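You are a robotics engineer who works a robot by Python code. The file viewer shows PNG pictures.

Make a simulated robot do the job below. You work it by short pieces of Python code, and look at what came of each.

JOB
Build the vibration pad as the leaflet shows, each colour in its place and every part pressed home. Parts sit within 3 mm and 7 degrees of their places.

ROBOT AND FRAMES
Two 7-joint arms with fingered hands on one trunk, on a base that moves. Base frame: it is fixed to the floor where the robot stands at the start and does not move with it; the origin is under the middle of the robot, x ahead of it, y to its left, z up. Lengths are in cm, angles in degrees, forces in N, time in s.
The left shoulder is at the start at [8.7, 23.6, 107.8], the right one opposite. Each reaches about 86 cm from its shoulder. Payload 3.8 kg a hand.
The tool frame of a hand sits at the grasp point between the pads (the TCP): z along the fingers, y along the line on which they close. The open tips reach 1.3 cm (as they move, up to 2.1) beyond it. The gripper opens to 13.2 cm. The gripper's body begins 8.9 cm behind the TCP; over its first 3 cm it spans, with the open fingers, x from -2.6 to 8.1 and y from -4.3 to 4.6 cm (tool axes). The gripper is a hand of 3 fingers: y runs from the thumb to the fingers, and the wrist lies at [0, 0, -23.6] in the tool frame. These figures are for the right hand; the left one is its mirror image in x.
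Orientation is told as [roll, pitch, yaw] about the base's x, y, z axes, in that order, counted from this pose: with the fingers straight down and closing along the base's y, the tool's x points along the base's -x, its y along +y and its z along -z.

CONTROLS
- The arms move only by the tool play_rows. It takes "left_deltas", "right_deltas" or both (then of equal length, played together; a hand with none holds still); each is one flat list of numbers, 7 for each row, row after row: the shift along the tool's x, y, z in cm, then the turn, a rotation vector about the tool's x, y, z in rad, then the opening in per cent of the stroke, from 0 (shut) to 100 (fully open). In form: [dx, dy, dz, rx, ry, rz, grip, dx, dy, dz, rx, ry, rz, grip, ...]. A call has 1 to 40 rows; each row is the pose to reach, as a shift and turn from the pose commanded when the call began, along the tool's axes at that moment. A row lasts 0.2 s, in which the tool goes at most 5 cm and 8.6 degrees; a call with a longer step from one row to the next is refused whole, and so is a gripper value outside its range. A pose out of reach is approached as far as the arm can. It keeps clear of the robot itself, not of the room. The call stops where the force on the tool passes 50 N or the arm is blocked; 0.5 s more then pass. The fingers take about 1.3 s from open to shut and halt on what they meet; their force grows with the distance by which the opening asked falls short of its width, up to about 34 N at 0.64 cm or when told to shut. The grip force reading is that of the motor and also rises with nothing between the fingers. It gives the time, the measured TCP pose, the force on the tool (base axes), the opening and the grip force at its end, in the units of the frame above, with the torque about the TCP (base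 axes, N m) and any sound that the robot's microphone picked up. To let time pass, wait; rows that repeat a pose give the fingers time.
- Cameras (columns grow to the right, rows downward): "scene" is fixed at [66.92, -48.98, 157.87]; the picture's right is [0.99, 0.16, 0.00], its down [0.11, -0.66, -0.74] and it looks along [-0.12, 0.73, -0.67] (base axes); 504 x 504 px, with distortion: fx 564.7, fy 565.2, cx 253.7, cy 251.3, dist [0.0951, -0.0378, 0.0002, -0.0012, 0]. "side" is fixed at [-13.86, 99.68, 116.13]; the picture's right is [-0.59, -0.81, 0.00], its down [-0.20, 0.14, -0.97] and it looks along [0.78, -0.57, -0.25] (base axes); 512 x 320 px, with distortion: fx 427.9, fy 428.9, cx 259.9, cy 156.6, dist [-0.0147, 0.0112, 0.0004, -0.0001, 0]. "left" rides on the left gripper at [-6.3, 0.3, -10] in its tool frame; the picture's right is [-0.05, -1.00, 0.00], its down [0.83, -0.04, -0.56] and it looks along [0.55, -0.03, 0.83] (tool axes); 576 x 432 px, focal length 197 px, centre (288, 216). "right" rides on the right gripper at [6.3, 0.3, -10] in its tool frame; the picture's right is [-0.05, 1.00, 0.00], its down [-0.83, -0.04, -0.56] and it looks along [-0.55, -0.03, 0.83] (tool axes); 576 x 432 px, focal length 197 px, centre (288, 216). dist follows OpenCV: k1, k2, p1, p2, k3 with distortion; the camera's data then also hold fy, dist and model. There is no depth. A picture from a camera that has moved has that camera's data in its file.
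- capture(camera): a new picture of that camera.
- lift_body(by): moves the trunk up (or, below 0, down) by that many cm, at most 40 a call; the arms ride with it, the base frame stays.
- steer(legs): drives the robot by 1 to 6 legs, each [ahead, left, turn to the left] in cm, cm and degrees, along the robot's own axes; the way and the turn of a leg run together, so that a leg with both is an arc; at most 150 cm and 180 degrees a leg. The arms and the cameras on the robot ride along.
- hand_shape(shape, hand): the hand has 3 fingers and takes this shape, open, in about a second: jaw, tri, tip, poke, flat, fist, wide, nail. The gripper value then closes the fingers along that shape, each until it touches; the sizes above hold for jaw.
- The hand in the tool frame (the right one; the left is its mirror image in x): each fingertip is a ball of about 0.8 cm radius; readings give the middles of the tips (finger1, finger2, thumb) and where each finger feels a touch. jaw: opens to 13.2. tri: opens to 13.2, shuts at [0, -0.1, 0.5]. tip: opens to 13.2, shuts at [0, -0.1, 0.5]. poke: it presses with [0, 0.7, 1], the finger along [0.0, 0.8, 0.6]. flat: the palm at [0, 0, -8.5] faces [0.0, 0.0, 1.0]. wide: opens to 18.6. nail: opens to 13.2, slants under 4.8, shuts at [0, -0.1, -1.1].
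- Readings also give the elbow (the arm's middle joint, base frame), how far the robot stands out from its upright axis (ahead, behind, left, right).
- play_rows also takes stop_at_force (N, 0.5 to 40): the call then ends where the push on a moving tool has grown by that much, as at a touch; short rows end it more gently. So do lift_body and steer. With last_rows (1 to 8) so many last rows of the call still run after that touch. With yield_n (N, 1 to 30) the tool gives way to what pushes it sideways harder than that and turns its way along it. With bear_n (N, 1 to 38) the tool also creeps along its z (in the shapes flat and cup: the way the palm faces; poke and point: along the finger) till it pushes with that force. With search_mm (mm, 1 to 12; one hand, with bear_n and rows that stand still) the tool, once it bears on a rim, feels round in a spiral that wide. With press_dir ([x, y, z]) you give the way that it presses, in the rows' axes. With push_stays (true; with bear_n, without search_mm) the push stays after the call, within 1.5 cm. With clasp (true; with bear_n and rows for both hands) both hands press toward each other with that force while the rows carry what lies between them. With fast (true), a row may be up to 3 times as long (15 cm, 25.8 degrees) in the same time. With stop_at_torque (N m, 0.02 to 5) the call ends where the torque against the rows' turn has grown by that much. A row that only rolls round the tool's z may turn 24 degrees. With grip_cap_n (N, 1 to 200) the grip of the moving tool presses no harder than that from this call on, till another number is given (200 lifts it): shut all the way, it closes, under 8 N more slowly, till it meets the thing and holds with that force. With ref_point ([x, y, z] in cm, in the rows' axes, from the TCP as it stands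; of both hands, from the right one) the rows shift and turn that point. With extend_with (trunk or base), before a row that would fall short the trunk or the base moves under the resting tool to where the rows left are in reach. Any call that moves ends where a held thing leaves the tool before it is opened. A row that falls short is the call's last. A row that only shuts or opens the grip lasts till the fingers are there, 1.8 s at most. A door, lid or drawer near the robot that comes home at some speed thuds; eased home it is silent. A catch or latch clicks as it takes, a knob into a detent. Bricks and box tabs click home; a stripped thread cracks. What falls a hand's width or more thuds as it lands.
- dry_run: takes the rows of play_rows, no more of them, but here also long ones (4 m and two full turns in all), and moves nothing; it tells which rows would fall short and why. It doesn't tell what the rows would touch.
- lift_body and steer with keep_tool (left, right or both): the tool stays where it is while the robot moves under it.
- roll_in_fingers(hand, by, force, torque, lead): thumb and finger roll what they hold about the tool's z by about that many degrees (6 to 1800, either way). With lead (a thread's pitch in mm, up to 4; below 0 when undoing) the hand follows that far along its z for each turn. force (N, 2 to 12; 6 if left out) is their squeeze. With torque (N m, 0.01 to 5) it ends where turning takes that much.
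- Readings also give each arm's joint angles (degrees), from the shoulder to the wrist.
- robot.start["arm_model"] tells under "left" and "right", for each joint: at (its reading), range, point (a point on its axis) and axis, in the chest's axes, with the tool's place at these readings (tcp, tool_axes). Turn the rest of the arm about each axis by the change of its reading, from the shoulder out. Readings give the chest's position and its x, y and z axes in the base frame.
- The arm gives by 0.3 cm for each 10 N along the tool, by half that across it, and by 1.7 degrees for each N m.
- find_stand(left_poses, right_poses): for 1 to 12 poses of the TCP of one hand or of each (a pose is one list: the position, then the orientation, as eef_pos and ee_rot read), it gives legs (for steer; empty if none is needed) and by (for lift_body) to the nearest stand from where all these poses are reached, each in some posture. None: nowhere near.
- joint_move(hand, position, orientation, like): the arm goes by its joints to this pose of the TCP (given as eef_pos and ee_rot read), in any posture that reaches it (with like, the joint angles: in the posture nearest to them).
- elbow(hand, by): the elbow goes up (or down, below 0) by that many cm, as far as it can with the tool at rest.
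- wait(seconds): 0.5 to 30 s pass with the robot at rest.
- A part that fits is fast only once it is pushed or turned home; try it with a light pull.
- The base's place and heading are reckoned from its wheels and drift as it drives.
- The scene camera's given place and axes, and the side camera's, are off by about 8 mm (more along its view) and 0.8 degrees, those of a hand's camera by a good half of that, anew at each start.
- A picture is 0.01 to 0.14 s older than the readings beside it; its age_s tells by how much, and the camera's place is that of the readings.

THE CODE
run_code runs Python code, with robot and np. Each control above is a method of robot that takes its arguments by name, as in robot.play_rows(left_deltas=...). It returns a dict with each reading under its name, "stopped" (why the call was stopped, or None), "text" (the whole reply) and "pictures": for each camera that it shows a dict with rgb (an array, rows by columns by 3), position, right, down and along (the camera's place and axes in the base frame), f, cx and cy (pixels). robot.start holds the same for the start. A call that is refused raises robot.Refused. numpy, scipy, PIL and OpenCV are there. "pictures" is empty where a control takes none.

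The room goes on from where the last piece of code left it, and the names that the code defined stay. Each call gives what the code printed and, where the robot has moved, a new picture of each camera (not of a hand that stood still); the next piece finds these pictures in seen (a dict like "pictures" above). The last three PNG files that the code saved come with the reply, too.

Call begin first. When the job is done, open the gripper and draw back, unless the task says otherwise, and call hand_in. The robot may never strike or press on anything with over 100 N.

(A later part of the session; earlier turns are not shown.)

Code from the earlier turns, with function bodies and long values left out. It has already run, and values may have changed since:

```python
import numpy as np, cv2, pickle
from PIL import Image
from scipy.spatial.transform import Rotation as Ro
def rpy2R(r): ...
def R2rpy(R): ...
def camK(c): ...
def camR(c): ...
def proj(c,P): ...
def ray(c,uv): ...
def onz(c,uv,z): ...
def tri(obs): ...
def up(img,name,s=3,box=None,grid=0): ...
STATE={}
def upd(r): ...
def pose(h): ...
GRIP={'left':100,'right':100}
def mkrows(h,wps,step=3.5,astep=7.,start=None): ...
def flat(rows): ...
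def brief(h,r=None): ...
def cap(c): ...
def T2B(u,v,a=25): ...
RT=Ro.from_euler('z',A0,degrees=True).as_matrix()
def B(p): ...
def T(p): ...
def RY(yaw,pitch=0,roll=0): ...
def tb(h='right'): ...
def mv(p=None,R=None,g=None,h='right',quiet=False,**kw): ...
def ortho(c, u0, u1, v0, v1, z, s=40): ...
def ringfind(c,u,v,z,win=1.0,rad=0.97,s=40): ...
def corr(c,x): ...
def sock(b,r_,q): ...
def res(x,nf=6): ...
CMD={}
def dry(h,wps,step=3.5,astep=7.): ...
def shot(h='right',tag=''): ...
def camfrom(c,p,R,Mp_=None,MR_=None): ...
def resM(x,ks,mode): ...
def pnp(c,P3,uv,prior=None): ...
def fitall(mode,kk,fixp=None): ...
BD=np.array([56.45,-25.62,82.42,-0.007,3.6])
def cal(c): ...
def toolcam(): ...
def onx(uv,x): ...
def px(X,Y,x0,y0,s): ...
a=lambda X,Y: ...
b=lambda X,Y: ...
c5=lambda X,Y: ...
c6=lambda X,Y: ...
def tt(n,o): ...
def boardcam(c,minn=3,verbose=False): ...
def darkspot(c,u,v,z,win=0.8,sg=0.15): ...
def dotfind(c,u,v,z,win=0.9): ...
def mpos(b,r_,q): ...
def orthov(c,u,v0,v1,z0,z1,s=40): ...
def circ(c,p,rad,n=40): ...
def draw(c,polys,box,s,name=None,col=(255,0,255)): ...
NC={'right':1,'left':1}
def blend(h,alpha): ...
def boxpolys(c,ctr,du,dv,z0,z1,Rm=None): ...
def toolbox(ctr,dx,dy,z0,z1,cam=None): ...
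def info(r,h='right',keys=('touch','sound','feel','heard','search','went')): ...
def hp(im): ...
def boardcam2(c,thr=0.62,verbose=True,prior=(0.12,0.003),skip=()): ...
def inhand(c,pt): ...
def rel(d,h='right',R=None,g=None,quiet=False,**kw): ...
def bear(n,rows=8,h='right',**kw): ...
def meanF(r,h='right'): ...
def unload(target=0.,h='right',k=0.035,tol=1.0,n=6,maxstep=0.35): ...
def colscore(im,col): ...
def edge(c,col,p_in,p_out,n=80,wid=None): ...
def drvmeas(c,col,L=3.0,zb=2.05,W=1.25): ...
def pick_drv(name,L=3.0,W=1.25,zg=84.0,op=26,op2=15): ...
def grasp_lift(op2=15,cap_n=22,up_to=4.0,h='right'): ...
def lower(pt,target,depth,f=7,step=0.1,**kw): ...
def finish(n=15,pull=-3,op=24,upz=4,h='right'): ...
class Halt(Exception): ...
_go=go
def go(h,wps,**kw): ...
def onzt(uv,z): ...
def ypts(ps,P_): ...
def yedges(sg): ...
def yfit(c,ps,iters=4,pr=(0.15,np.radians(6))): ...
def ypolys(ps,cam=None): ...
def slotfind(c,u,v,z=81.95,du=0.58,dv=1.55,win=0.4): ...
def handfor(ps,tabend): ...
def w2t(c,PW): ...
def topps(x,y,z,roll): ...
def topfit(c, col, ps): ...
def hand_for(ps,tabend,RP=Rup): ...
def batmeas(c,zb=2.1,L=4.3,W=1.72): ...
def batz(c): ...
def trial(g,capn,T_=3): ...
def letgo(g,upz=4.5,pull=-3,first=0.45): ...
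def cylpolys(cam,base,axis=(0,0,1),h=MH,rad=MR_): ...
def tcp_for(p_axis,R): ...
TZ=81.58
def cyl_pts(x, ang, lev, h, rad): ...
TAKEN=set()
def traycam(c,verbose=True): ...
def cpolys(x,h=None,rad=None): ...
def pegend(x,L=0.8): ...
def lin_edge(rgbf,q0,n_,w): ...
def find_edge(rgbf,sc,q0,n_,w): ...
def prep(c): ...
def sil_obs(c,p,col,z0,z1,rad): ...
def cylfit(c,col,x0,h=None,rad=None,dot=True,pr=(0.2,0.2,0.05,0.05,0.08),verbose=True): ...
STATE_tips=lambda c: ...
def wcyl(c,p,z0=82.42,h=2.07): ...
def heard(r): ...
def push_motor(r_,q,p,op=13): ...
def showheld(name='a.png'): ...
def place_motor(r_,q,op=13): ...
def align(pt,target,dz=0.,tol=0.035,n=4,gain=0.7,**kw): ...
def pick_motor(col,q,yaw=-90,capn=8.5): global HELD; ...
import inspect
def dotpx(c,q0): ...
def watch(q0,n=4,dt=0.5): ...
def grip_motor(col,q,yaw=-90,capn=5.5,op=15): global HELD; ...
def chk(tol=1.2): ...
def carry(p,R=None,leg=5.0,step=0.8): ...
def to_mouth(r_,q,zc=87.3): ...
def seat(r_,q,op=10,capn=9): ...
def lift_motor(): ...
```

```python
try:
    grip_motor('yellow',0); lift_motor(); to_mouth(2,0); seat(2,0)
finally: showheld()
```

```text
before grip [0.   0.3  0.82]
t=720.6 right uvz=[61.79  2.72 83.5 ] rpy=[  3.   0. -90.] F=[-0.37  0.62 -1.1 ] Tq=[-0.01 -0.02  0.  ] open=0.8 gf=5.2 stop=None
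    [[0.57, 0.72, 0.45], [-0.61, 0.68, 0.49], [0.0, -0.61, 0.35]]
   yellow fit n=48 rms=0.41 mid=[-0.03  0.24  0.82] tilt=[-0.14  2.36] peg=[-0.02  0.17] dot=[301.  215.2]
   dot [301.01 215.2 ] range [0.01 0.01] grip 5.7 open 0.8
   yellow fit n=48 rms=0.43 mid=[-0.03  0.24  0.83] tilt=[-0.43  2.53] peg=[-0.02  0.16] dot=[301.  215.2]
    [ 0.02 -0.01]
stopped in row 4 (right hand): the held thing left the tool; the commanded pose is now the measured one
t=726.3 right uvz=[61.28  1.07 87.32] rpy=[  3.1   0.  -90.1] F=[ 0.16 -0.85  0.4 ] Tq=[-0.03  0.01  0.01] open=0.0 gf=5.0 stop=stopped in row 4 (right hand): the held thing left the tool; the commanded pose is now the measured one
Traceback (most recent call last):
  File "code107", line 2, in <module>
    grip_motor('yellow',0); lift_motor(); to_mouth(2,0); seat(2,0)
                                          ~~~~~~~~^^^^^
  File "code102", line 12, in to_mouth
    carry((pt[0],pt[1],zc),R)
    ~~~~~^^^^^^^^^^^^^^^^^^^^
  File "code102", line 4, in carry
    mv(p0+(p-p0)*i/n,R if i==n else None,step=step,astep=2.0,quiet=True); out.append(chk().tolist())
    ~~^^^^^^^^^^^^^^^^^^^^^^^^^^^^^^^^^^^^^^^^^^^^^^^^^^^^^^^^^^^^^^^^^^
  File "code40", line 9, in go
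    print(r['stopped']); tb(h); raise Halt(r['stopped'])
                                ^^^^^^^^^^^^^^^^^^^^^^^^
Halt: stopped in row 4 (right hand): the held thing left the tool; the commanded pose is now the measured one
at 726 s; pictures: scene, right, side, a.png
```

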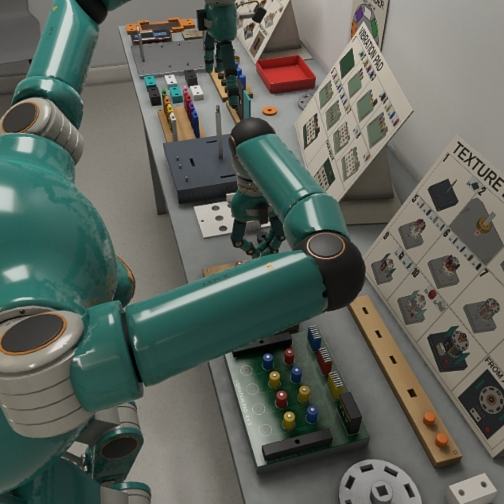

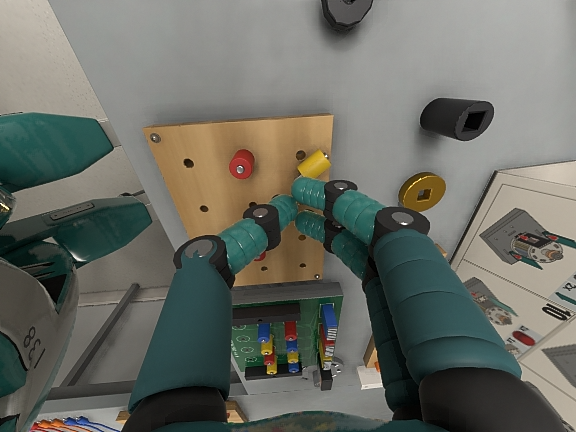

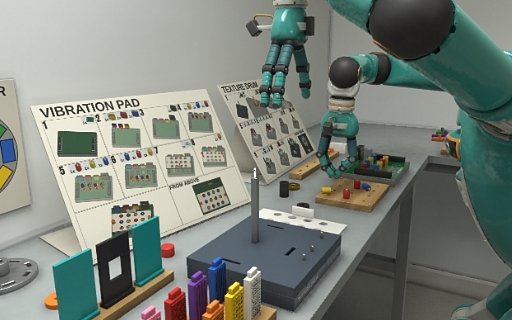

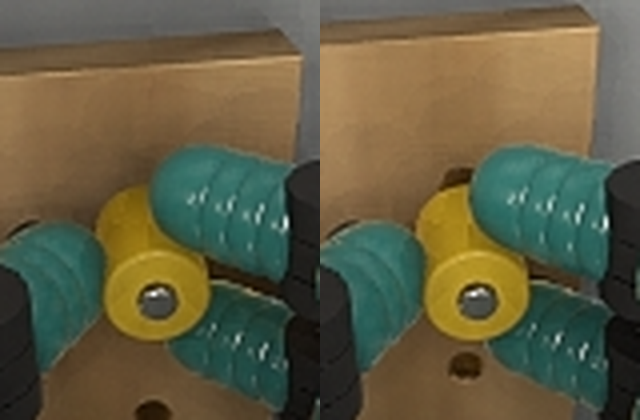

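```python
import dis
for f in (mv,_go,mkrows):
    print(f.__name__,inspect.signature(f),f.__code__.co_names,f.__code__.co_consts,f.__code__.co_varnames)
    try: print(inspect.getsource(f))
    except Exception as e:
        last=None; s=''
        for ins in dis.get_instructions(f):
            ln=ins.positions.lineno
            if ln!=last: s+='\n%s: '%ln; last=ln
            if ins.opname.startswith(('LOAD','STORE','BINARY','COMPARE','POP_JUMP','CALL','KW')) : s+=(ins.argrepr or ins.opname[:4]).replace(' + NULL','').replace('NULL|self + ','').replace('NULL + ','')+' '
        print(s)
print({k:v for k,v in STATE.items() if not k.startswith('left') and k not in('pictures','text')})
```

```text
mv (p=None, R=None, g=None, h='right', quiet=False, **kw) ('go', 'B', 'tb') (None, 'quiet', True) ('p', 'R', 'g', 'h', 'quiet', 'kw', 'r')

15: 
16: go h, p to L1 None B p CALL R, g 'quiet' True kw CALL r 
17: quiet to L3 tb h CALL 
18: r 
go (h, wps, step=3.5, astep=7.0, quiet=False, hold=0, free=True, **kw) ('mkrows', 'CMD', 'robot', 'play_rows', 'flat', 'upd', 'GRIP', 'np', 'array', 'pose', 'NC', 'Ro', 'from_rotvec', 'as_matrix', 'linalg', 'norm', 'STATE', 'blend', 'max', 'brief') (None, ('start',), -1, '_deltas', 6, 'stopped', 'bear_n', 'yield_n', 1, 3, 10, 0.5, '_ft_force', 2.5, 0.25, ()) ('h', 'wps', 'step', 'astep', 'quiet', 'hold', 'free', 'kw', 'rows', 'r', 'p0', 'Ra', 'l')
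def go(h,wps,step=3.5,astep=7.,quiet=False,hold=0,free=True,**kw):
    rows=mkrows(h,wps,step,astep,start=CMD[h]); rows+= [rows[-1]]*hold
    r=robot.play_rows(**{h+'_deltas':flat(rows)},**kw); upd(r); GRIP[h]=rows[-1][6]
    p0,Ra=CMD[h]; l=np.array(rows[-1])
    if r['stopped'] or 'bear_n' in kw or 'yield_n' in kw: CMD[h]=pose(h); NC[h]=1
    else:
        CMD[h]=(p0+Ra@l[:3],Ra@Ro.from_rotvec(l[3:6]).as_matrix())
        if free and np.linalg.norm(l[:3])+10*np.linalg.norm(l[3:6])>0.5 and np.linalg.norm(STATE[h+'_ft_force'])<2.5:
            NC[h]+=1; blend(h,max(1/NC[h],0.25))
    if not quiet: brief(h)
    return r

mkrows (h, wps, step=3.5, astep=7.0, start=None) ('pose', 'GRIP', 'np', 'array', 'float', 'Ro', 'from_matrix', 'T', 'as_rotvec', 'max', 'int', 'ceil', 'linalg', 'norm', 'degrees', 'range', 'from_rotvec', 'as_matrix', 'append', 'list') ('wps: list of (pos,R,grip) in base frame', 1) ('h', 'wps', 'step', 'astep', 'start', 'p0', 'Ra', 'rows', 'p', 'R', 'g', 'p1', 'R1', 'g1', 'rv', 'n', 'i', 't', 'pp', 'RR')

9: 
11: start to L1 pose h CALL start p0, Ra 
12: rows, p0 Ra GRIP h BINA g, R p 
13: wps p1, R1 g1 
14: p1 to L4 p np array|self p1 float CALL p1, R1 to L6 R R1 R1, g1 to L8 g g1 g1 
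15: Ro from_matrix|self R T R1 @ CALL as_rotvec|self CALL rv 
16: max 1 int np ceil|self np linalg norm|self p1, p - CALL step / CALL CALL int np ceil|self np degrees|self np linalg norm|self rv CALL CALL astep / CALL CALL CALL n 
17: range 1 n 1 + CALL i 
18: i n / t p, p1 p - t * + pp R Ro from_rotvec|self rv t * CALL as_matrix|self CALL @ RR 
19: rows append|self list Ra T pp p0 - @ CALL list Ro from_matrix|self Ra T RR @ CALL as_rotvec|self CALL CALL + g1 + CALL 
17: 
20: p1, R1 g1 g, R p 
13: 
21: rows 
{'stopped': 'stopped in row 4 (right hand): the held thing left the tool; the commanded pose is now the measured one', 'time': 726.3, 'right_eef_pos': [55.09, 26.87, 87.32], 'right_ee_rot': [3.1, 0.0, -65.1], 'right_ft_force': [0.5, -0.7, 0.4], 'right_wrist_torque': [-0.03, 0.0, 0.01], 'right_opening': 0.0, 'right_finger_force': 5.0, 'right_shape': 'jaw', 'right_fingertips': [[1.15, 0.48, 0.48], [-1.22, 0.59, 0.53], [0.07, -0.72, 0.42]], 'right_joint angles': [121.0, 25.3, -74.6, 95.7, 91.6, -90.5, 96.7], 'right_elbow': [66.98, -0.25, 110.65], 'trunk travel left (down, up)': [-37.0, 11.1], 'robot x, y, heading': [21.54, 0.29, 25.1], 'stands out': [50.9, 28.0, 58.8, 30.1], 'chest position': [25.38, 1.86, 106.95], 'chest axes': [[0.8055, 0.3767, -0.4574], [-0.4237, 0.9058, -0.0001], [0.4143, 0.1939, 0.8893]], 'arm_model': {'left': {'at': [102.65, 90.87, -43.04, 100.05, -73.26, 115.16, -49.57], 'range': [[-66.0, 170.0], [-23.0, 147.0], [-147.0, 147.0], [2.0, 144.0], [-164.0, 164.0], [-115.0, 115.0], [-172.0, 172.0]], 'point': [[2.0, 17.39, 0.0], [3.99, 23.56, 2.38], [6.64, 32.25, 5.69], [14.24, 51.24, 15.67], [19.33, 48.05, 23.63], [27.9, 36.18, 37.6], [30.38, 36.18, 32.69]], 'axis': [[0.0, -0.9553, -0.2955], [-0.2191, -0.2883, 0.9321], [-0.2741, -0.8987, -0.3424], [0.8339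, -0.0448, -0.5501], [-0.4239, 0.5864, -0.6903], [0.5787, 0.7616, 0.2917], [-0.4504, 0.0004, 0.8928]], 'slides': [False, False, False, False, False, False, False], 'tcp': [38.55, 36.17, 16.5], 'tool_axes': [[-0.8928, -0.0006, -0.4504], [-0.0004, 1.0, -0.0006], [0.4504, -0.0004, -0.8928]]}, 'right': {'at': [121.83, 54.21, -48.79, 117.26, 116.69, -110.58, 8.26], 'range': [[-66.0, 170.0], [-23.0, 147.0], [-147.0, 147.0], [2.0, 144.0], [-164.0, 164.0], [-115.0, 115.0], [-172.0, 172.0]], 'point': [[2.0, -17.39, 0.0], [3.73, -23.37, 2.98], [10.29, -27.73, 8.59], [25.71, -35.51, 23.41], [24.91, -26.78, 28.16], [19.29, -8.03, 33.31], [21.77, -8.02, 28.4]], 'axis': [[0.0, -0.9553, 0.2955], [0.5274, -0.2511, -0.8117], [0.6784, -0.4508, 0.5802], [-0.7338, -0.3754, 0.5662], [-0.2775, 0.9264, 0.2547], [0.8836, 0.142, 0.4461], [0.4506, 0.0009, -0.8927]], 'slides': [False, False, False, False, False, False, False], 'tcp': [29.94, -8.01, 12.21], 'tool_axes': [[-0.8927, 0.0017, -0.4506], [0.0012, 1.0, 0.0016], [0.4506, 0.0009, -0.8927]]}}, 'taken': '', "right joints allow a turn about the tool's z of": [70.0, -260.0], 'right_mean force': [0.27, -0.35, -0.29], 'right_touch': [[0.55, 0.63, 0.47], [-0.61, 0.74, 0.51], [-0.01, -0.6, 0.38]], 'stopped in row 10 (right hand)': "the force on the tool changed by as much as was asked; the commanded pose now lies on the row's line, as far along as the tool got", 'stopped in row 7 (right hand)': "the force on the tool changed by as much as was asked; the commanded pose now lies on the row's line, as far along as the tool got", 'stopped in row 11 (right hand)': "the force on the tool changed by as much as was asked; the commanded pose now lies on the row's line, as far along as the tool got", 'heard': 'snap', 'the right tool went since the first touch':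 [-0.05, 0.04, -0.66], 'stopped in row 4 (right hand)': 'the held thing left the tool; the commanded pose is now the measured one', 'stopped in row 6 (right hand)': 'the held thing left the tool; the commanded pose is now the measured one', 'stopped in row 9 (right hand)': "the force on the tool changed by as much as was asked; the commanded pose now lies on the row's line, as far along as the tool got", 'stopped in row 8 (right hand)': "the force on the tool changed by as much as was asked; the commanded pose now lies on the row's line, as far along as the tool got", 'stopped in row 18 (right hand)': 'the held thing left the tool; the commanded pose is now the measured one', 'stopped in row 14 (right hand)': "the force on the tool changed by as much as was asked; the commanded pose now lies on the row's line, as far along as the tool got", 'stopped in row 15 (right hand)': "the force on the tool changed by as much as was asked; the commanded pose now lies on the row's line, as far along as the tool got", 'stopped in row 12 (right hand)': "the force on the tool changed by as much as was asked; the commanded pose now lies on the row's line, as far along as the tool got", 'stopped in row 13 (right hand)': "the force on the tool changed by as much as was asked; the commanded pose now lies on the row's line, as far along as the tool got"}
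at 726 s; pictures: none, as the robot has not moved
```

```python
TAKEN.add((0,0))
rel((0,0,3),step=1.5,quiet=True)
for sh in ('tip','tri','nail'):
    r=robot.hand_shape(shape=sh,hand='right'); upd(r); GRIP['right']=100
    for g in (20,10,0):
        r=rel((0,0,0),g=g,hold=2,quiet=True,grip_cap_n=5); print(sh,g,STATE['right_fingertips'],STATE['right_opening'])
    HELD[sh]=shot(tag=sh)
Image.fromarray(np.hstack([up(HELD[s],None,3,(200,130,400,300)) for s in ('tip','tri','nail')])).save('a.png')
r=robot.hand_shape(shape='jaw',hand='right'); upd(r); GRIP['right']=100
rel((0,0,0),g=50,hold=1)
mv((59,-3,89),RY(-90),step=2)
cA=cal(shot(tag='lying'))
Image.fromarray(ortho(cA,49,67,-12,7,82.36,50)).save('b.png')
```

```text
tip 20 [[1.2, 2.12, 0.54], [-1.18, 2.09, 0.46], [-0.01, -2.23, 0.45]] 2.62
tip 10 [[1.16, 1.52, 0.67], [-1.29, 1.54, 0.61], [-0.03, -1.54, 0.34]] 1.29
tip 0 [[1.28, 0.31, 0.53], [-1.2, 0.45, 0.56], [0.03, -0.5, 0.32]] 0.0
tri 20 [[1.17, 2.15, 0.45], [-1.24, 2.08, 0.49], [-0.02, -2.27, 0.39]] 2.6
tri 10 [[1.19, 1.47, 0.55], [-1.28, 1.57, 0.6], [-0.01, -1.5, 0.44]] 1.24
tri 0 [[1.19, 0.42, 0.5], [-1.12, 0.44, 0.61], [-0.07, -0.51, 0.26]] 0.0
nail 20 [[1.18, 2.19, -1.12], [-1.16, 2.06, -1.05], [0.04, -2.34, -1.18]] 2.82
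nail 10 [[1.19, 1.46, -1.16], [-1.21, 1.34, -1.08], [0.0, -1.49, -1.24]] 1.35
nail 0 [[1.2, 0.25, -1.0], [-1.13, 0.26, -1.13], [0.0, -0.55, -1.41]] 0.0
t=749.1 right uvz=[61.18  1.18 90.3 ] rpy=[  3.1   0.  -90.1] F=[ 0.24 -0.44  0.1 ] Tq=[-0.02 -0.    0.01] open=6.6 gf=0.0 stop=None
t=750.2 right uvz=[58.94 -2.91 89.06] rpy=[  0.3   0.1 -89.9] F=[-0.01  0.22 -0.6 ] Tq=[ 0.01 -0.    0.04] open=6.65 gf=0.0 stop=None
at 750 s; pictures: scene, right, side, a.png, b.png
```

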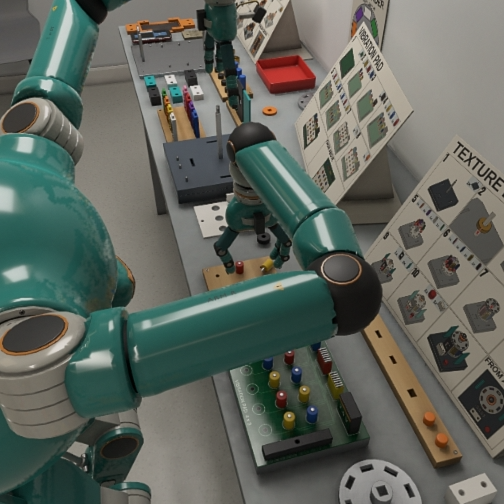

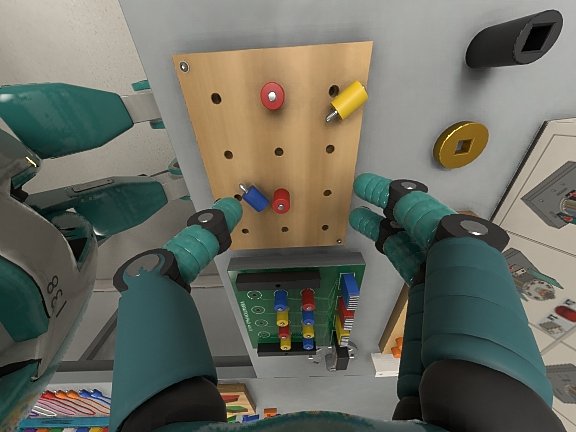

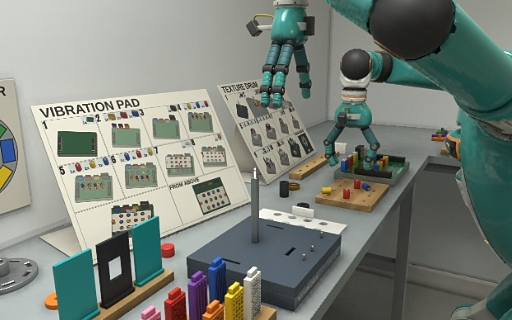

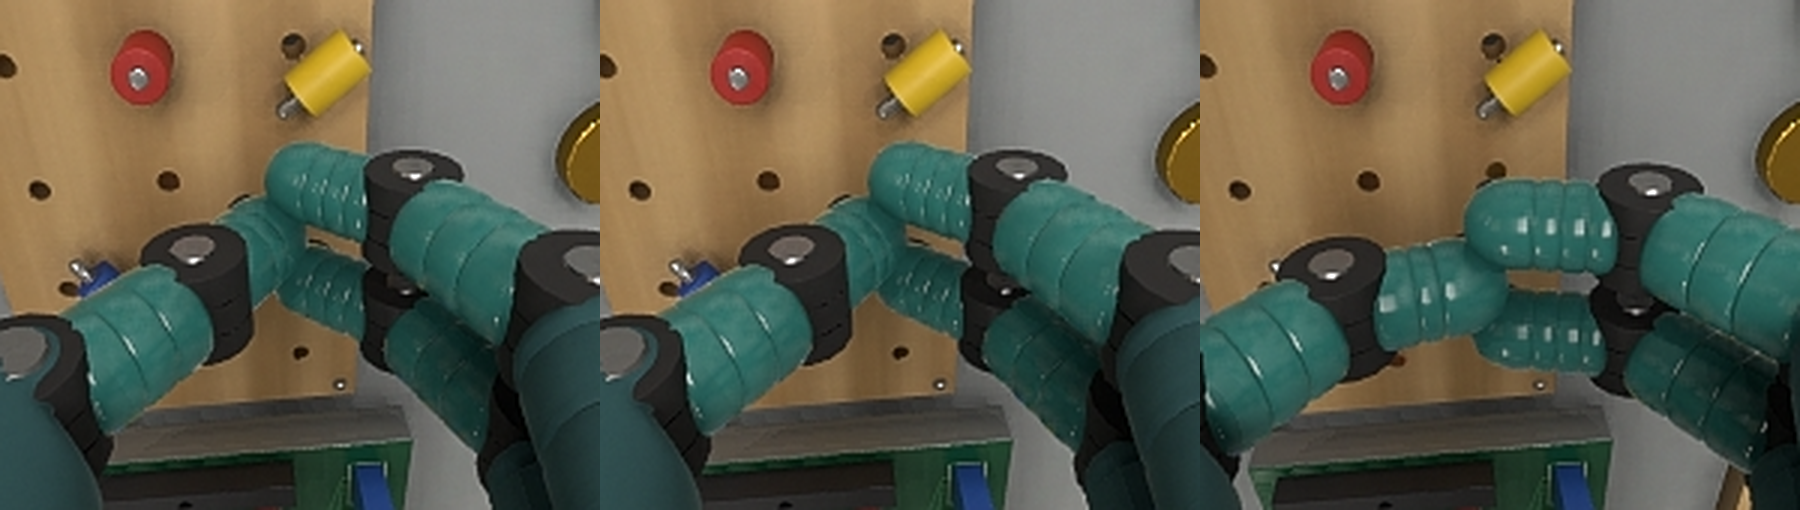

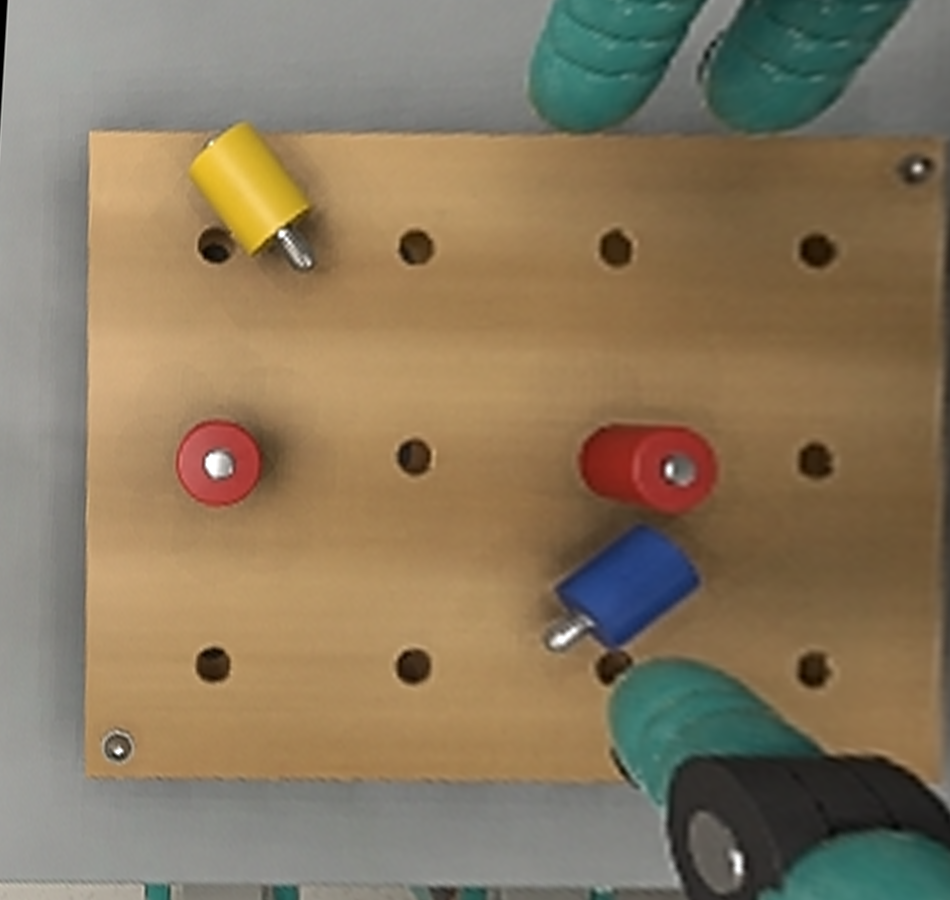

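```python
try:
    grip_motor('red',0,capn=6); lift_motor()
    p=T(CMD['right'][0])
    carry((p[0],-1.2,p[2]),leg=2.0,step=0.5)
    rel((0,0,87.3-p[2]),step=0.5,quiet=True); print(chk())
    carry((p[0]+0.5,1.0,87.3),leg=3,step=0.5)
    carry((p[0]-0.5,-12,87.3),leg=4,step=0.6)
    to_mouth(2,1); seat(2,1)
finally: showheld()
```

```text
before grip [0.04 0.23 0.81]
t=755.4 right uvz=[57.47  2.57 83.35] rpy=[  2.7   0.3 -89.9] F=[ 0.23 -0.22 -0.3 ] Tq=[ 0.01  0.04 -0.03] open=0.76 gf=5.6 stop=None
    [[0.65, 0.79, 0.5], [-0.59, 0.75, 0.47], [-0.02, -0.53, 0.41]]
   red fit n=51 rms=0.35 mid=[0.01 0.3  0.8 ] tilt=[-0.87  3.12] peg=[0.04 0.2 ] dot=[302.5 214.7]
   dot [302.5  214.41] range [0.02 0.01] grip 5.8 open 0.75
   red fit n=50 rms=0.44 mid=[0.02 0.31 0.81] tilt=[-1.1   2.36] peg=[0.06 0.24] dot=[302.5 214.4]
    [-0.03 -0.23]
   carry drift [[-0.0, 0.04], [-0.01, -0.02]]
[-0.02 -0.04]
   carry drift [[0.01, 0.05]]
   carry drift [[-0.05, 0.03], [-0.04, -0.0], [-0.03, -0.02], [-0.02, -0.04]]
   carry drift [[-0.03, -0.05], [-0.05, -0.01], [-0.03, 0.0]]
   red fit n=52 rms=0.55 mid=[0.05 0.31 0.79] tilt=[-2.28  3.24] peg=[0.13 0.2 ] dot=[302.5 214.4]
patches [0, 1, 8, 9, 10, 11, 12, 13, 16, 17, 19, 20, 21] rms 0.06 tcp(vis) [ 52.55 -23.78  85.71] rpy [  2.49  -0.18 -89.86] vis-read [-0.    0.07  0.15]
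   at [ 52.9  -23.78  83.07] err [-0.04 -0.02]
t=779.0 right uvz=[ 52.45 -23.74  84.78] rpy=[  2.5  -0.2 -89.9] F=[ 0.14 -0.18  1.  ] Tq=[ 0.01 -0.    0.  ] open=0.69 gf=5.7 stop=stopped in row 15 (right hand): the force on the tool changed by as much as was asked; the commanded pose now lies on the row's line, as far along as the tool got
   now [ 52.85 -23.8   82.23] err [0.01 0.  ]
   dot shift [ 0.32 -0.07]
   grip 9.2 [ 52.86 -23.8   82.23] [0.95 0.03]
   >> ['heard: snap']
t=783.7 right uvz=[ 52.42 -23.81  83.93] rpy=[  2.6  -0.1 -90. ] F=[ 0.4  -1.51  9.5 ] Tq=[-0.01 -0.04  0.  ] open=0.73 gf=9.5 stop=None
   pin end [ 52.81 -23.8   81.31]
   unload: z 84.04 F [-0.36 -0.06 -1.31] []
   unload: z 84.06 F [-0.33  0.28 -2.69] []
   pull [-0.33  0.28 -2.69] rose 0.08
   unload: z 84.05 F [-0.15 -0.12 -1.31] []
   unload: z 84.05 F [ 0.03  0.22 -0.69] []
t=792.3 right uvz=[ 52.52 -23.81  87.52] rpy=[  2.5  -0.2 -89.9] F=[ 0.09 -0.04 -0.1 ] Tq=[ 0.01 -0.03 -0.01] open=1.38 gf=0.1 stop=None
   top offset [0.   0.05]
at 792 s; pictures: scene, right, side, a.png
```

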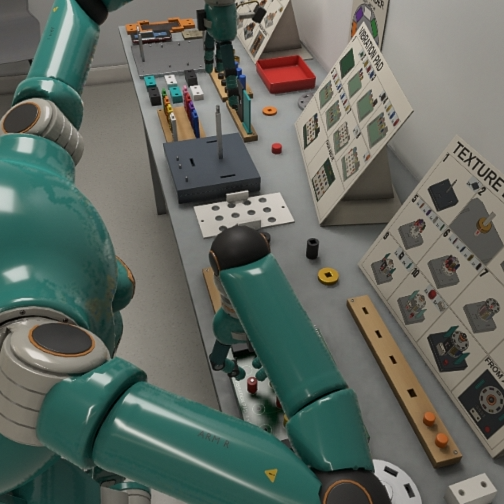

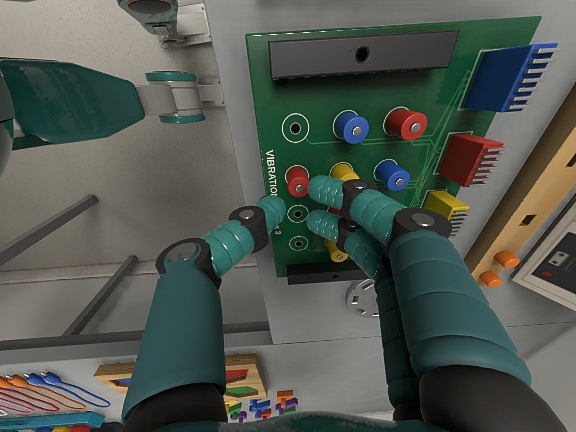

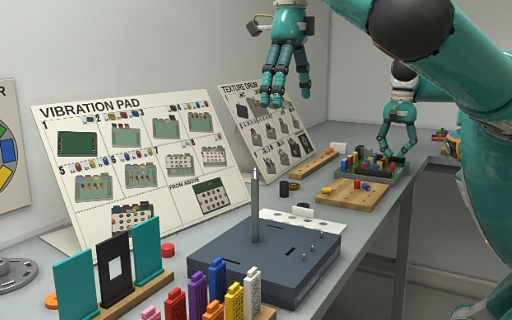

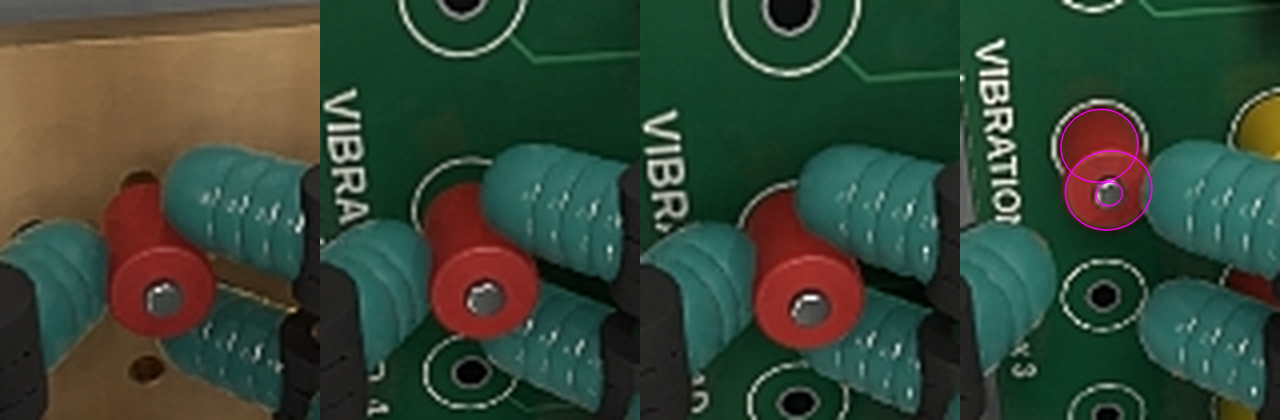

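```python
try:
    mv((57,-8,88.5),RY(-27,0,3),step=2.5,quiet=True)
    grip_motor('red',2,yaw=-27,capn=6,op=13)
finally: showheld()
```

```text
before grip [0.06 0.24 0.79]
t=799.9 right uvz=[57.66 -6.07 83.36] rpy=[  2.9   0.  -27. ] F=[ 0.01 -0.22 -0.5 ] Tq=[-0.03  0.    0.01] open=0.76 gf=5.0 stop=None
    [[0.69, 0.81, 0.47], [-0.62, 0.62, 0.52], [0.07, -0.54, 0.44]]
   red fit n=49 rms=0.47 mid=[0.07 0.26 0.8 ] tilt=[0.15 3.22] peg=[0.06 0.16] dot=[301.9 213.7]
at 800 s; pictures: scene, right, side, a.png
```

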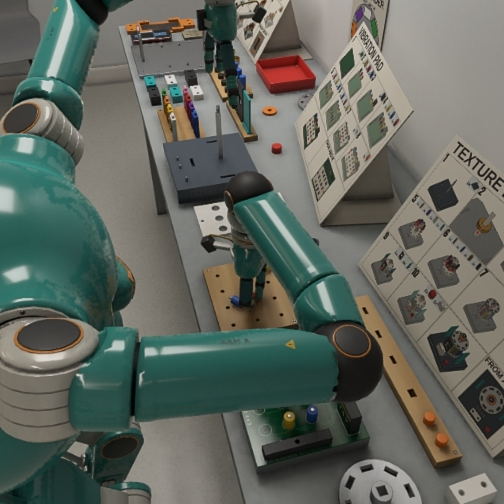

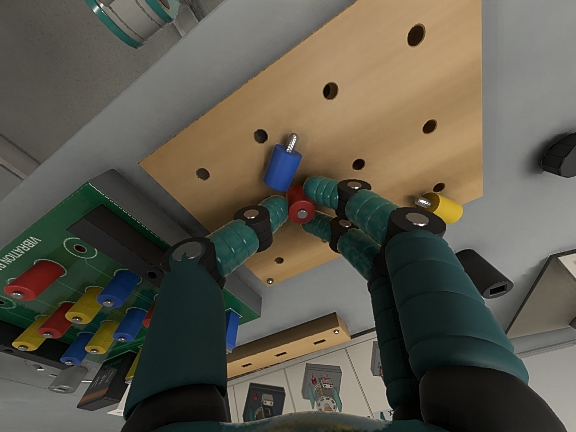

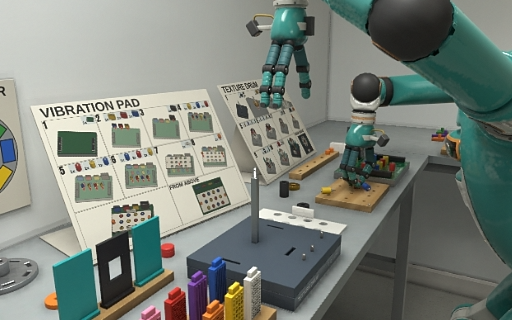

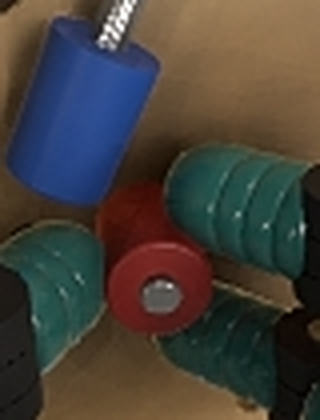

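```python
try:
    lift_motor()
    p=T(CMD['right'][0])
    carry((p[0]+1.0,p[1]+3.5,p[2]),leg=2.0,step=0.5)
    rel((0,0,87.7-p[2]),step=0.5,quiet=True); print(chk())
    carry((p[0]+1.0,p[1]+5.5,87.7),leg=3,step=0.5)
    mv(None,RY(-60,0,3),astep=2.5,quiet=True); print(chk())
    mv(None,RY(-90,0,3),astep=2.5,quiet=True); print(chk()); HELD['yaw']=-90
    carry((55,-12,87.7),leg=4,step=0.6)
    to_mouth(2,3,zc=87.7); seat(2,3)
finally: showheld()
```

```text
dot [301.89 213.85] range [0.1  0.01] grip 6.6 open 0.77
   red fit n=39 rms=0.33 mid=[0.07 0.3  0.79] tilt=[-0.08  1.73] peg=[0.07 0.24] dot=[302.  213.7]
    [0.06 0.04]
   carry drift [[0.01, -0.0], [-0.01, 0.61]]
[-0.04  0.63]
   carry drift [[-0.06, 0.65]]
[ 0.74 -0.34]
[ 0.36 -0.65]
   carry drift [[0.29, -0.03], [0.28, -0.05], [0.25, -0.03], [0.24, -0.01]]
   carry drift [[0.26, 0.02], [-0.11, 0.03], [-0.1, 0.05], [-0.05, 0.03]]
   red fit n=49 rms=0.40 mid=[0.08 0.26 0.78] tilt=[-0.52  3.91] peg=[0.1  0.13] dot=[301.9 213.8]
patches [8, 10, 13, 16, 17, 18, 19, 20, 21, 22] rms 0.05 tcp(vis) [ 52.94 -28.18  87.23] rpy [  2.06   0.23 -90.86] vis-read [-0.03  0.08  0.08]
   at [ 53.28 -28.15  84.6 ] err [-0.46 -2.85]
   at [ 53.23 -28.77  84.71] err [-0.41 -2.23]
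   at [ 53.22 -29.29  84.7 ] err [-0.4  -1.71]
Traceback (most recent call last):
  File "code35", line 15, in lower
    r=rel((0,0,-depth),step=step,stop_at_force=f);
  File "code28", line 3, in rel
    r=go(h,[(CMD[h][0]+B(d),R,g)],quiet=True,free=False,**kw)
  File "code40", line 5, in go
    r=_go(h,wps,**kw)
  File "code24", line 8, in go
    r=robot.play_rows(**{h+'_deltas':flat(rows)},**kw); upd(r); GRIP[h]=rows[-1][6]
Refused: deltas must be a list of 7 to 280 entries
at 828 s; pictures: scene, right, side, a.png
```

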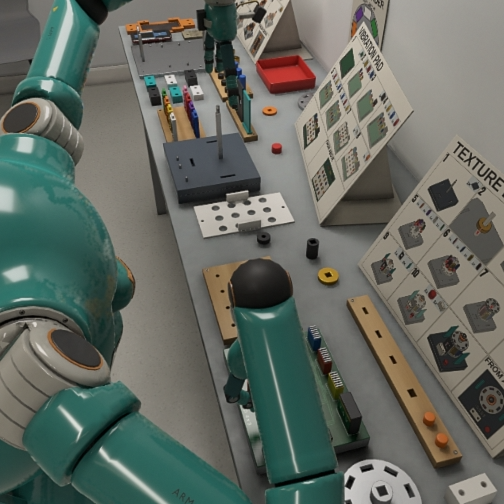

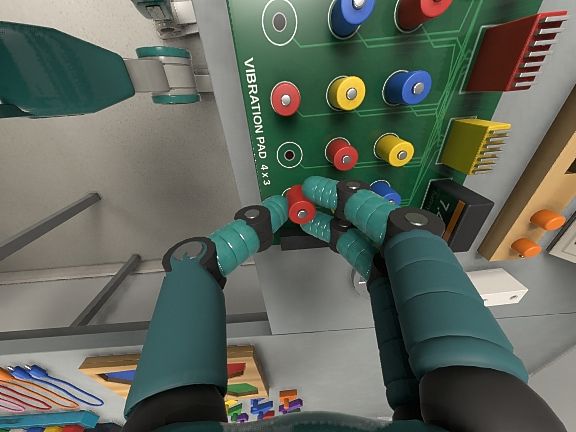

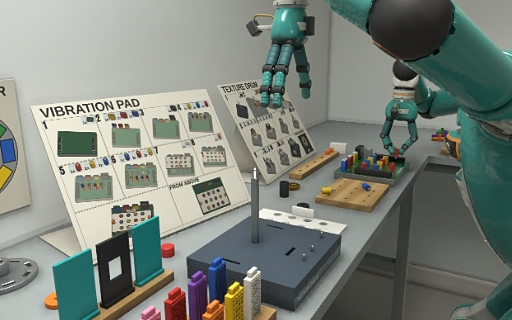

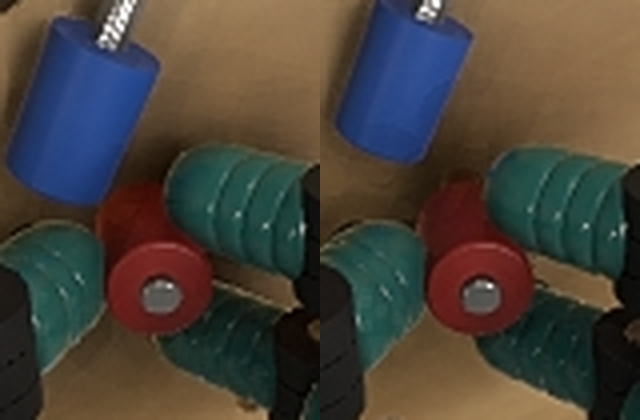

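```python
r=robot.wait(seconds=0.5); upd(r); print(r['text'][:1500])
print('CMD',T(CMD['right'][0]),'meas',T(pose('right')[0]))
r=robot.dry_run(right_deltas=[0,0,0,0,0,0,0]); print(r['text'])
```

```text
time: 828.8
left_eef_pos: [44.33, 50.64, 108.0]
left_ee_rot: [0.0, 0.2, 25.4]
left_ft_force: [0.1, -0.5, -0.6]
left_mean force: [0.04, -0.07, -0.33]
left_wrist_torque: [0.03, 0.01, -0.01]
left_opening: 13.19
left_finger_force: 0.0
left_shape: jaw
left_fingertips: [[-1.11, 7.4, 0.46], [1.22, 7.42, 0.42], [0.01, -7.55, 0.39]]
left_joint angles: [137.4, 99.2, -78.4, 104.6, -63.8, 111.4, -49.6]
left_elbow: [17.45, 55.14, 119.73]
right_eef_pos: [60.42, -4.28, 87.19]
right_ee_rot: [1.7, 0.9, -66.5]
right_ft_force: [-0.9, -0.2, 0.0]
right_mean force: [0.08, -0.01, -0.06]
right_wrist_torque: [-0.01, 0.01, 0.02]
right_opening: 0.68
right_finger_force: 5.7
right_shape: jaw
right_fingertips: [[1.25, 1.09, 0.45], [-1.17, 0.98, 0.45], [-0.01, -1.17, 0.34]]
right_touch: [[0.69, 0.83, 0.56], [-0.59, 0.6, 0.5], [-0.05, -0.54, 0.31]]
right_joint angles: [69.8, 64.7, -21.9, 143.8, 93.9, -114.6, 88.9]
right_elbow: [67.56, -30.74, 97.74]
trunk travel left (down, up): [-37.1, 11.1]
robot x, y, heading: [21.54, 0.29, 25.1]
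stands out: [50.9, 28.0, 58.8, 55.0]
chest position: [25.38, 1.93, 106.97]
chest axes: [[0.8054, 0.3767, -0.4576], [-0.4237, 0.9058, 0.0], [0.4145, 0.1939, 0.8892]]
CMD [ 51.99 -33.92  85.8 ] meas [ 52.95 -29.41  87.19]
every row is in reach
right fingertips at the last pose, as now bent (base frame): [[60.9, -2.7, 86.9], [61.7, -5.0, 86.8], [59.2, -4.7, 86.9]]
at 829 s; pictures: scene, side
```

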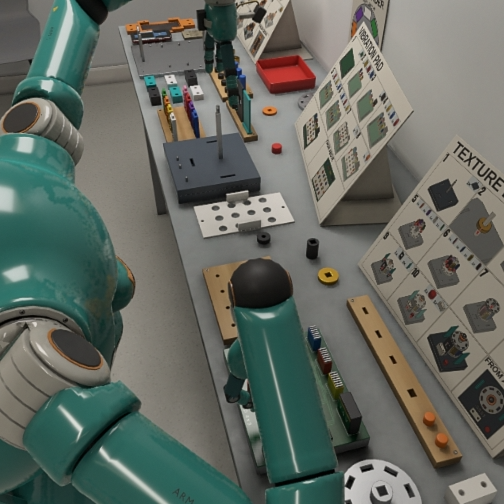

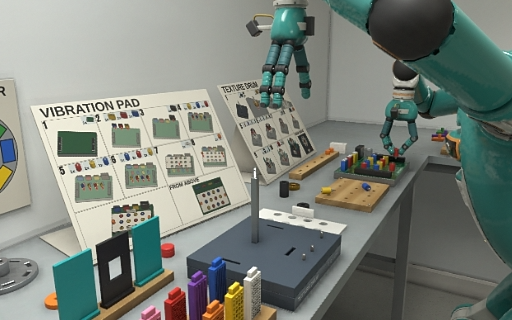

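```python
def resync(h='right'):
    CMD[h]=pose(h); NC[h]=1
def go(h,wps,**kw):
    want=None
    r=_go(h,wps,**kw)
    hs=[l for l in r['text'].split('\n') if l.startswith('heard')]
    if hs: print('   >>',hs)
    if r['stopped'] and not ('stop_at_force' in kw and 'changed by as much' in r['stopped']):
        print(r['stopped']); tb(h); raise Halt(r['stopped'])
    if not r['stopped'] and 'bear_n' not in kw and 'yield_n' not in kw:
        e=np.linalg.norm(pose(h)[0]-CMD[h][0]); a=np.degrees(Ro.from_matrix(pose(h)[1].T@CMD[h][1]).magnitude())
        sh=[l for l in r['text'].split('\n') if 'short' in l or 'reach' in l]
        if sh or ((e>0.45 or a>1.5) and np.linalg.norm(STATE[h+'_ft_force'])<4):
            print(sh,e,a); resync(h); tb(h); raise Halt('fell short')
    return r
resync()
r=robot.lift_body(by=6,keep_tool='right'); upd(r); print(r['stopped'],STATE['right_joint angles'],STATE['chest position']); resync(); tb(); print(chk())
x=HELD['x'].copy(); x[3]+=np.radians(1.2); x[0]-=0.015; pe=pegend(x); tg=sock(BD,2,3)
R=RY(-90,1,2.5); pt=np.array([tg[0],tg[1],82.95])-RT.T@R@pe
dry('right',[(B((pt[0],pt[1],87.2)),R,0),(B((pt[0],pt[1],83.4)),R,0)],step=2)
c=boardcam2(shot(tag='mot'))
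```

```text
None [55.6, 61.7, -31.2, 139.7, 78.3, -108.3, 80.2] [23.4, 0.98, 113.3]
t=830.4 right uvz=[ 52.9 -29.4  87.2] rpy=[  1.6   0.9 -91.5] F=[-0.05  0.13  0.1 ] Tq=[ 0.01 -0.04  0.02] open=0.68 gf=6.3 stop=None
[-0.01  0.25]
every row is in reach
right fingertips at the last pose, as now bent (base frame): [[61.1, -4.4, 83.1], [62.0, -6.6, 83.0], [59.5, -6.5, 83.0]]
patches [10, 13, 16, 17, 18, 19, 20, 21, 22, 23] rms 0.04 tcp(vis) [ 52.85 -29.32  87.32] rpy [  1.67   0.85 -91.38] vis-read [-0.02  0.07  0.12]
at 830 s; pictures: scene, left, side
```

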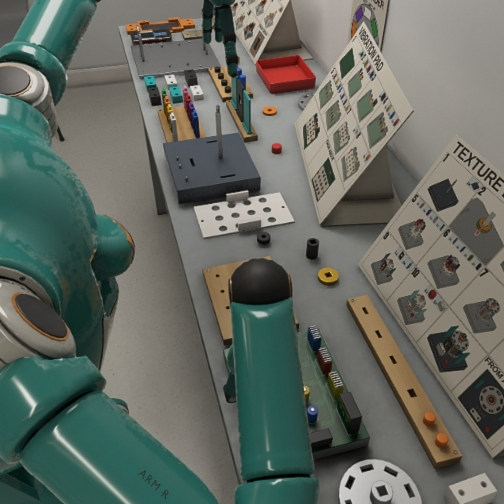

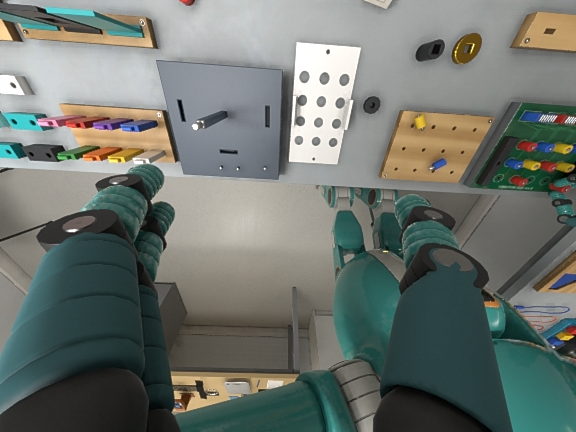

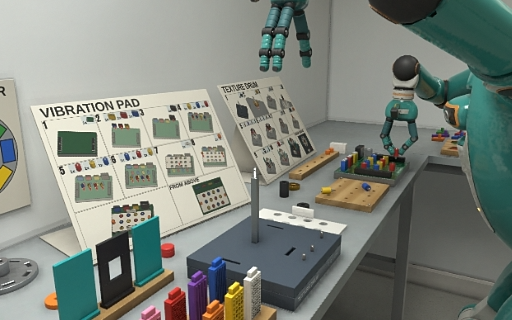

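```python
resync('left')
try:
    c=cal(shot(tag='mot')); HELD['x']=cylfit(c,'red',HELD['x'],pr=(.2,.2,.03,.015,.05)); HELD['dot']=dotpx(c,HELD['dot'])
    to_mouth(2,3,zc=87.2); seat(2,3)
finally: showheld()
```

```text
red fit n=49 rms=0.67 mid=[0.08 0.26 0.77] tilt=[-1.12  4.06] peg=[0.11 0.13] dot=[301.9 214. ]
   carry drift [[0.07, -0.0]]
   red fit n=49 rms=0.49 mid=[0.07 0.22 0.77] tilt=[-1.28  2.88] peg=[0.11 0.13] dot=[300.9 214. ]
patches [3, 10, 11, 16, 17, 18, 19, 21, 22, 23] rms 0.05 tcp(vis) [ 52.55 -30.99  85.71] rpy [  4.28  -0.03 -90.1 ] vis-read [-0.06  0.02  0.06]
   at [ 52.87 -30.93  83.1 ] err [-0.05 -0.07]
   at [ 52.84 -30.92  83.08] err [-0.02 -0.08]
   at [ 52.81 -31.01  82.97] err [0.01 0.02]
t=836.9 right uvz=[ 52.48 -31.06  84.8 ] rpy=[  4.2   0.  -90.1] F=[0.22 0.23 0.9 ] Tq=[-0.04 -0.02 -0.02] open=0.79 gf=5.6 stop=stopped in row 13 (right hand): the force on the tool changed by as much as was asked; the commanded pose now lies on the row's line, as far along as the tool got
   now [ 52.8  -31.02  82.27] err [0.01 0.02]
   dot shift [-0.78  0.64]
   grip 8.9 [ 52.78 -31.01  82.28] [-0.12  0.37]
   >> ['heard: snap']
t=841.8 right uvz=[ 52.52 -31.16  83.89] rpy=[  4.5  -0.1 -90.1] F=[-1.58 -1.03  9.3 ] Tq=[-0.01  0.02 -0.03] open=0.74 gf=9.2 stop=None
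   pin end [ 52.81 -30.99  81.37]
   unload: z 83.97 F [-0.15 -0.18 -0.76] []
   unload: z 84.05 F [-0.25  0.02 -2.3 ] []
   pull [-0.25  0.02 -2.3 ] rose 0.12
   unload: z 84.03 F [-0.16  0.38 -0.86] []
t=849.4 right uvz=[ 52.36 -31.06  87.49] rpy=[  4.3  -0.1 -90.1] F=[ 0.69 -0.65 -0.9 ] Tq=[0.   0.   0.02] open=1.35 gf=0.1 stop=None
   top offset [-0.02  0.02]
at 849 s; pictures: scene, right, side, a.png
```

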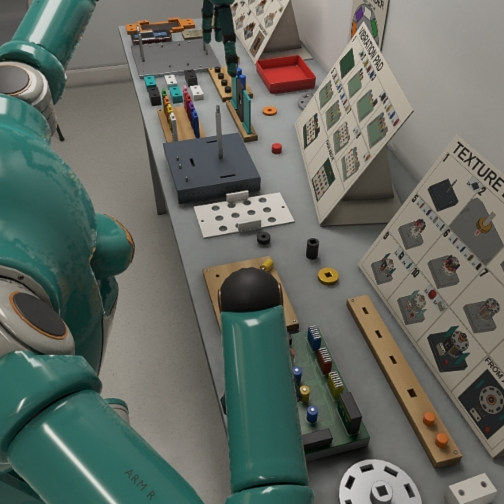

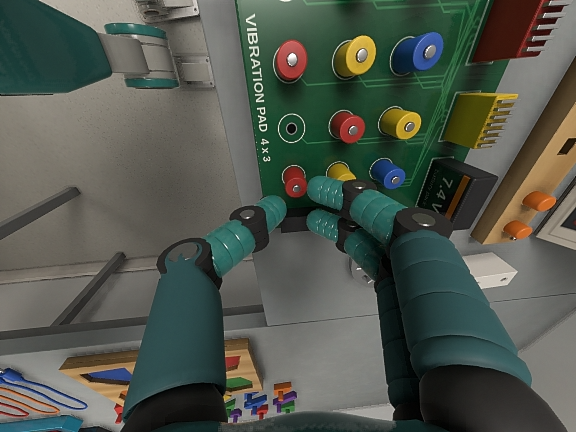

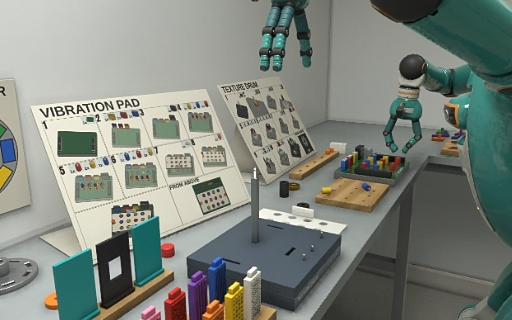

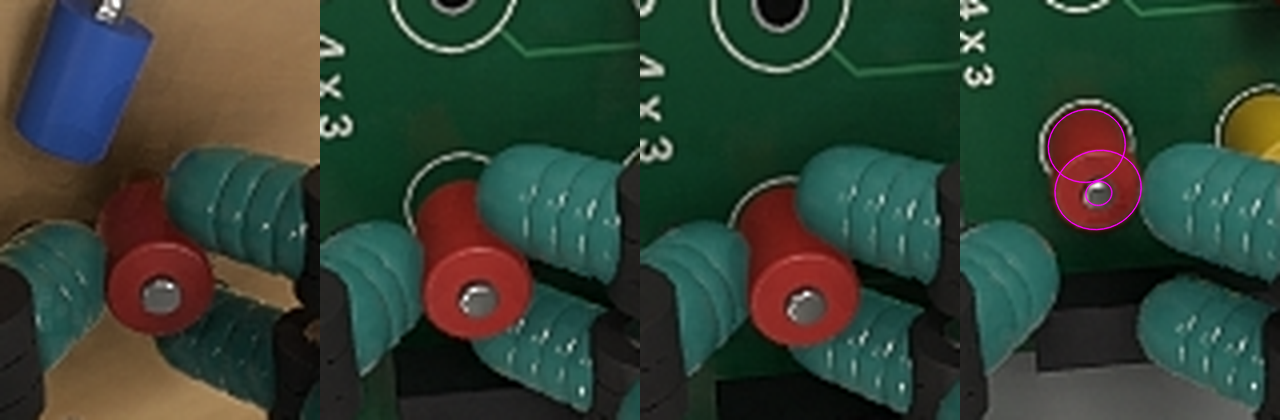

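```python
TAKEN.add((1,2))
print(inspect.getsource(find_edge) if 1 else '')
mv((54,-22,89.5),RY(-90),50,step=2.5,quiet=True)
VT=[]
for p,yw in (((57.8,-8,88),-90),((59,-3,88),-90),((60,-1,87),-120),((60.5,-3.5,87),-50)):
    mv(p,RY(yw),55,step=2.5,quiet=True); VT.append(cal(shot(tag='tray')))
Image.fromarray(np.vstack([np.hstack([ortho(c,50,66,-13,7,TZ,32) for c in VT[i:i+2]]) for i in (0,2)])).save('a.png')
print(STATE['right_joint angles'])
```

```text
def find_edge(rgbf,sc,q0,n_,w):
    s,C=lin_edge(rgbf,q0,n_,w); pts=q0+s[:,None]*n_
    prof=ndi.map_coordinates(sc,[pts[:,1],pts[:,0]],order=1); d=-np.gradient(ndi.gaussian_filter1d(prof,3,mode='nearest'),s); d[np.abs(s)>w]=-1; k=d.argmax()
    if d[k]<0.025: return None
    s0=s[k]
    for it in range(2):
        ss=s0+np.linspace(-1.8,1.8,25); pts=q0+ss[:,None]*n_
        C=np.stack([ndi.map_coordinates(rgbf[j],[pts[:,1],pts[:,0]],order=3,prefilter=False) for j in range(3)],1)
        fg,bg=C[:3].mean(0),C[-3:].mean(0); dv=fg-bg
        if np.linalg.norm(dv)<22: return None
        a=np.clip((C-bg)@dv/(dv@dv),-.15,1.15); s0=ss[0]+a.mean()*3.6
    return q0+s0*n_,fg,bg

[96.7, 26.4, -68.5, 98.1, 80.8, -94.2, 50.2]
at 857 s; pictures: scene, right, side, a.png
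```

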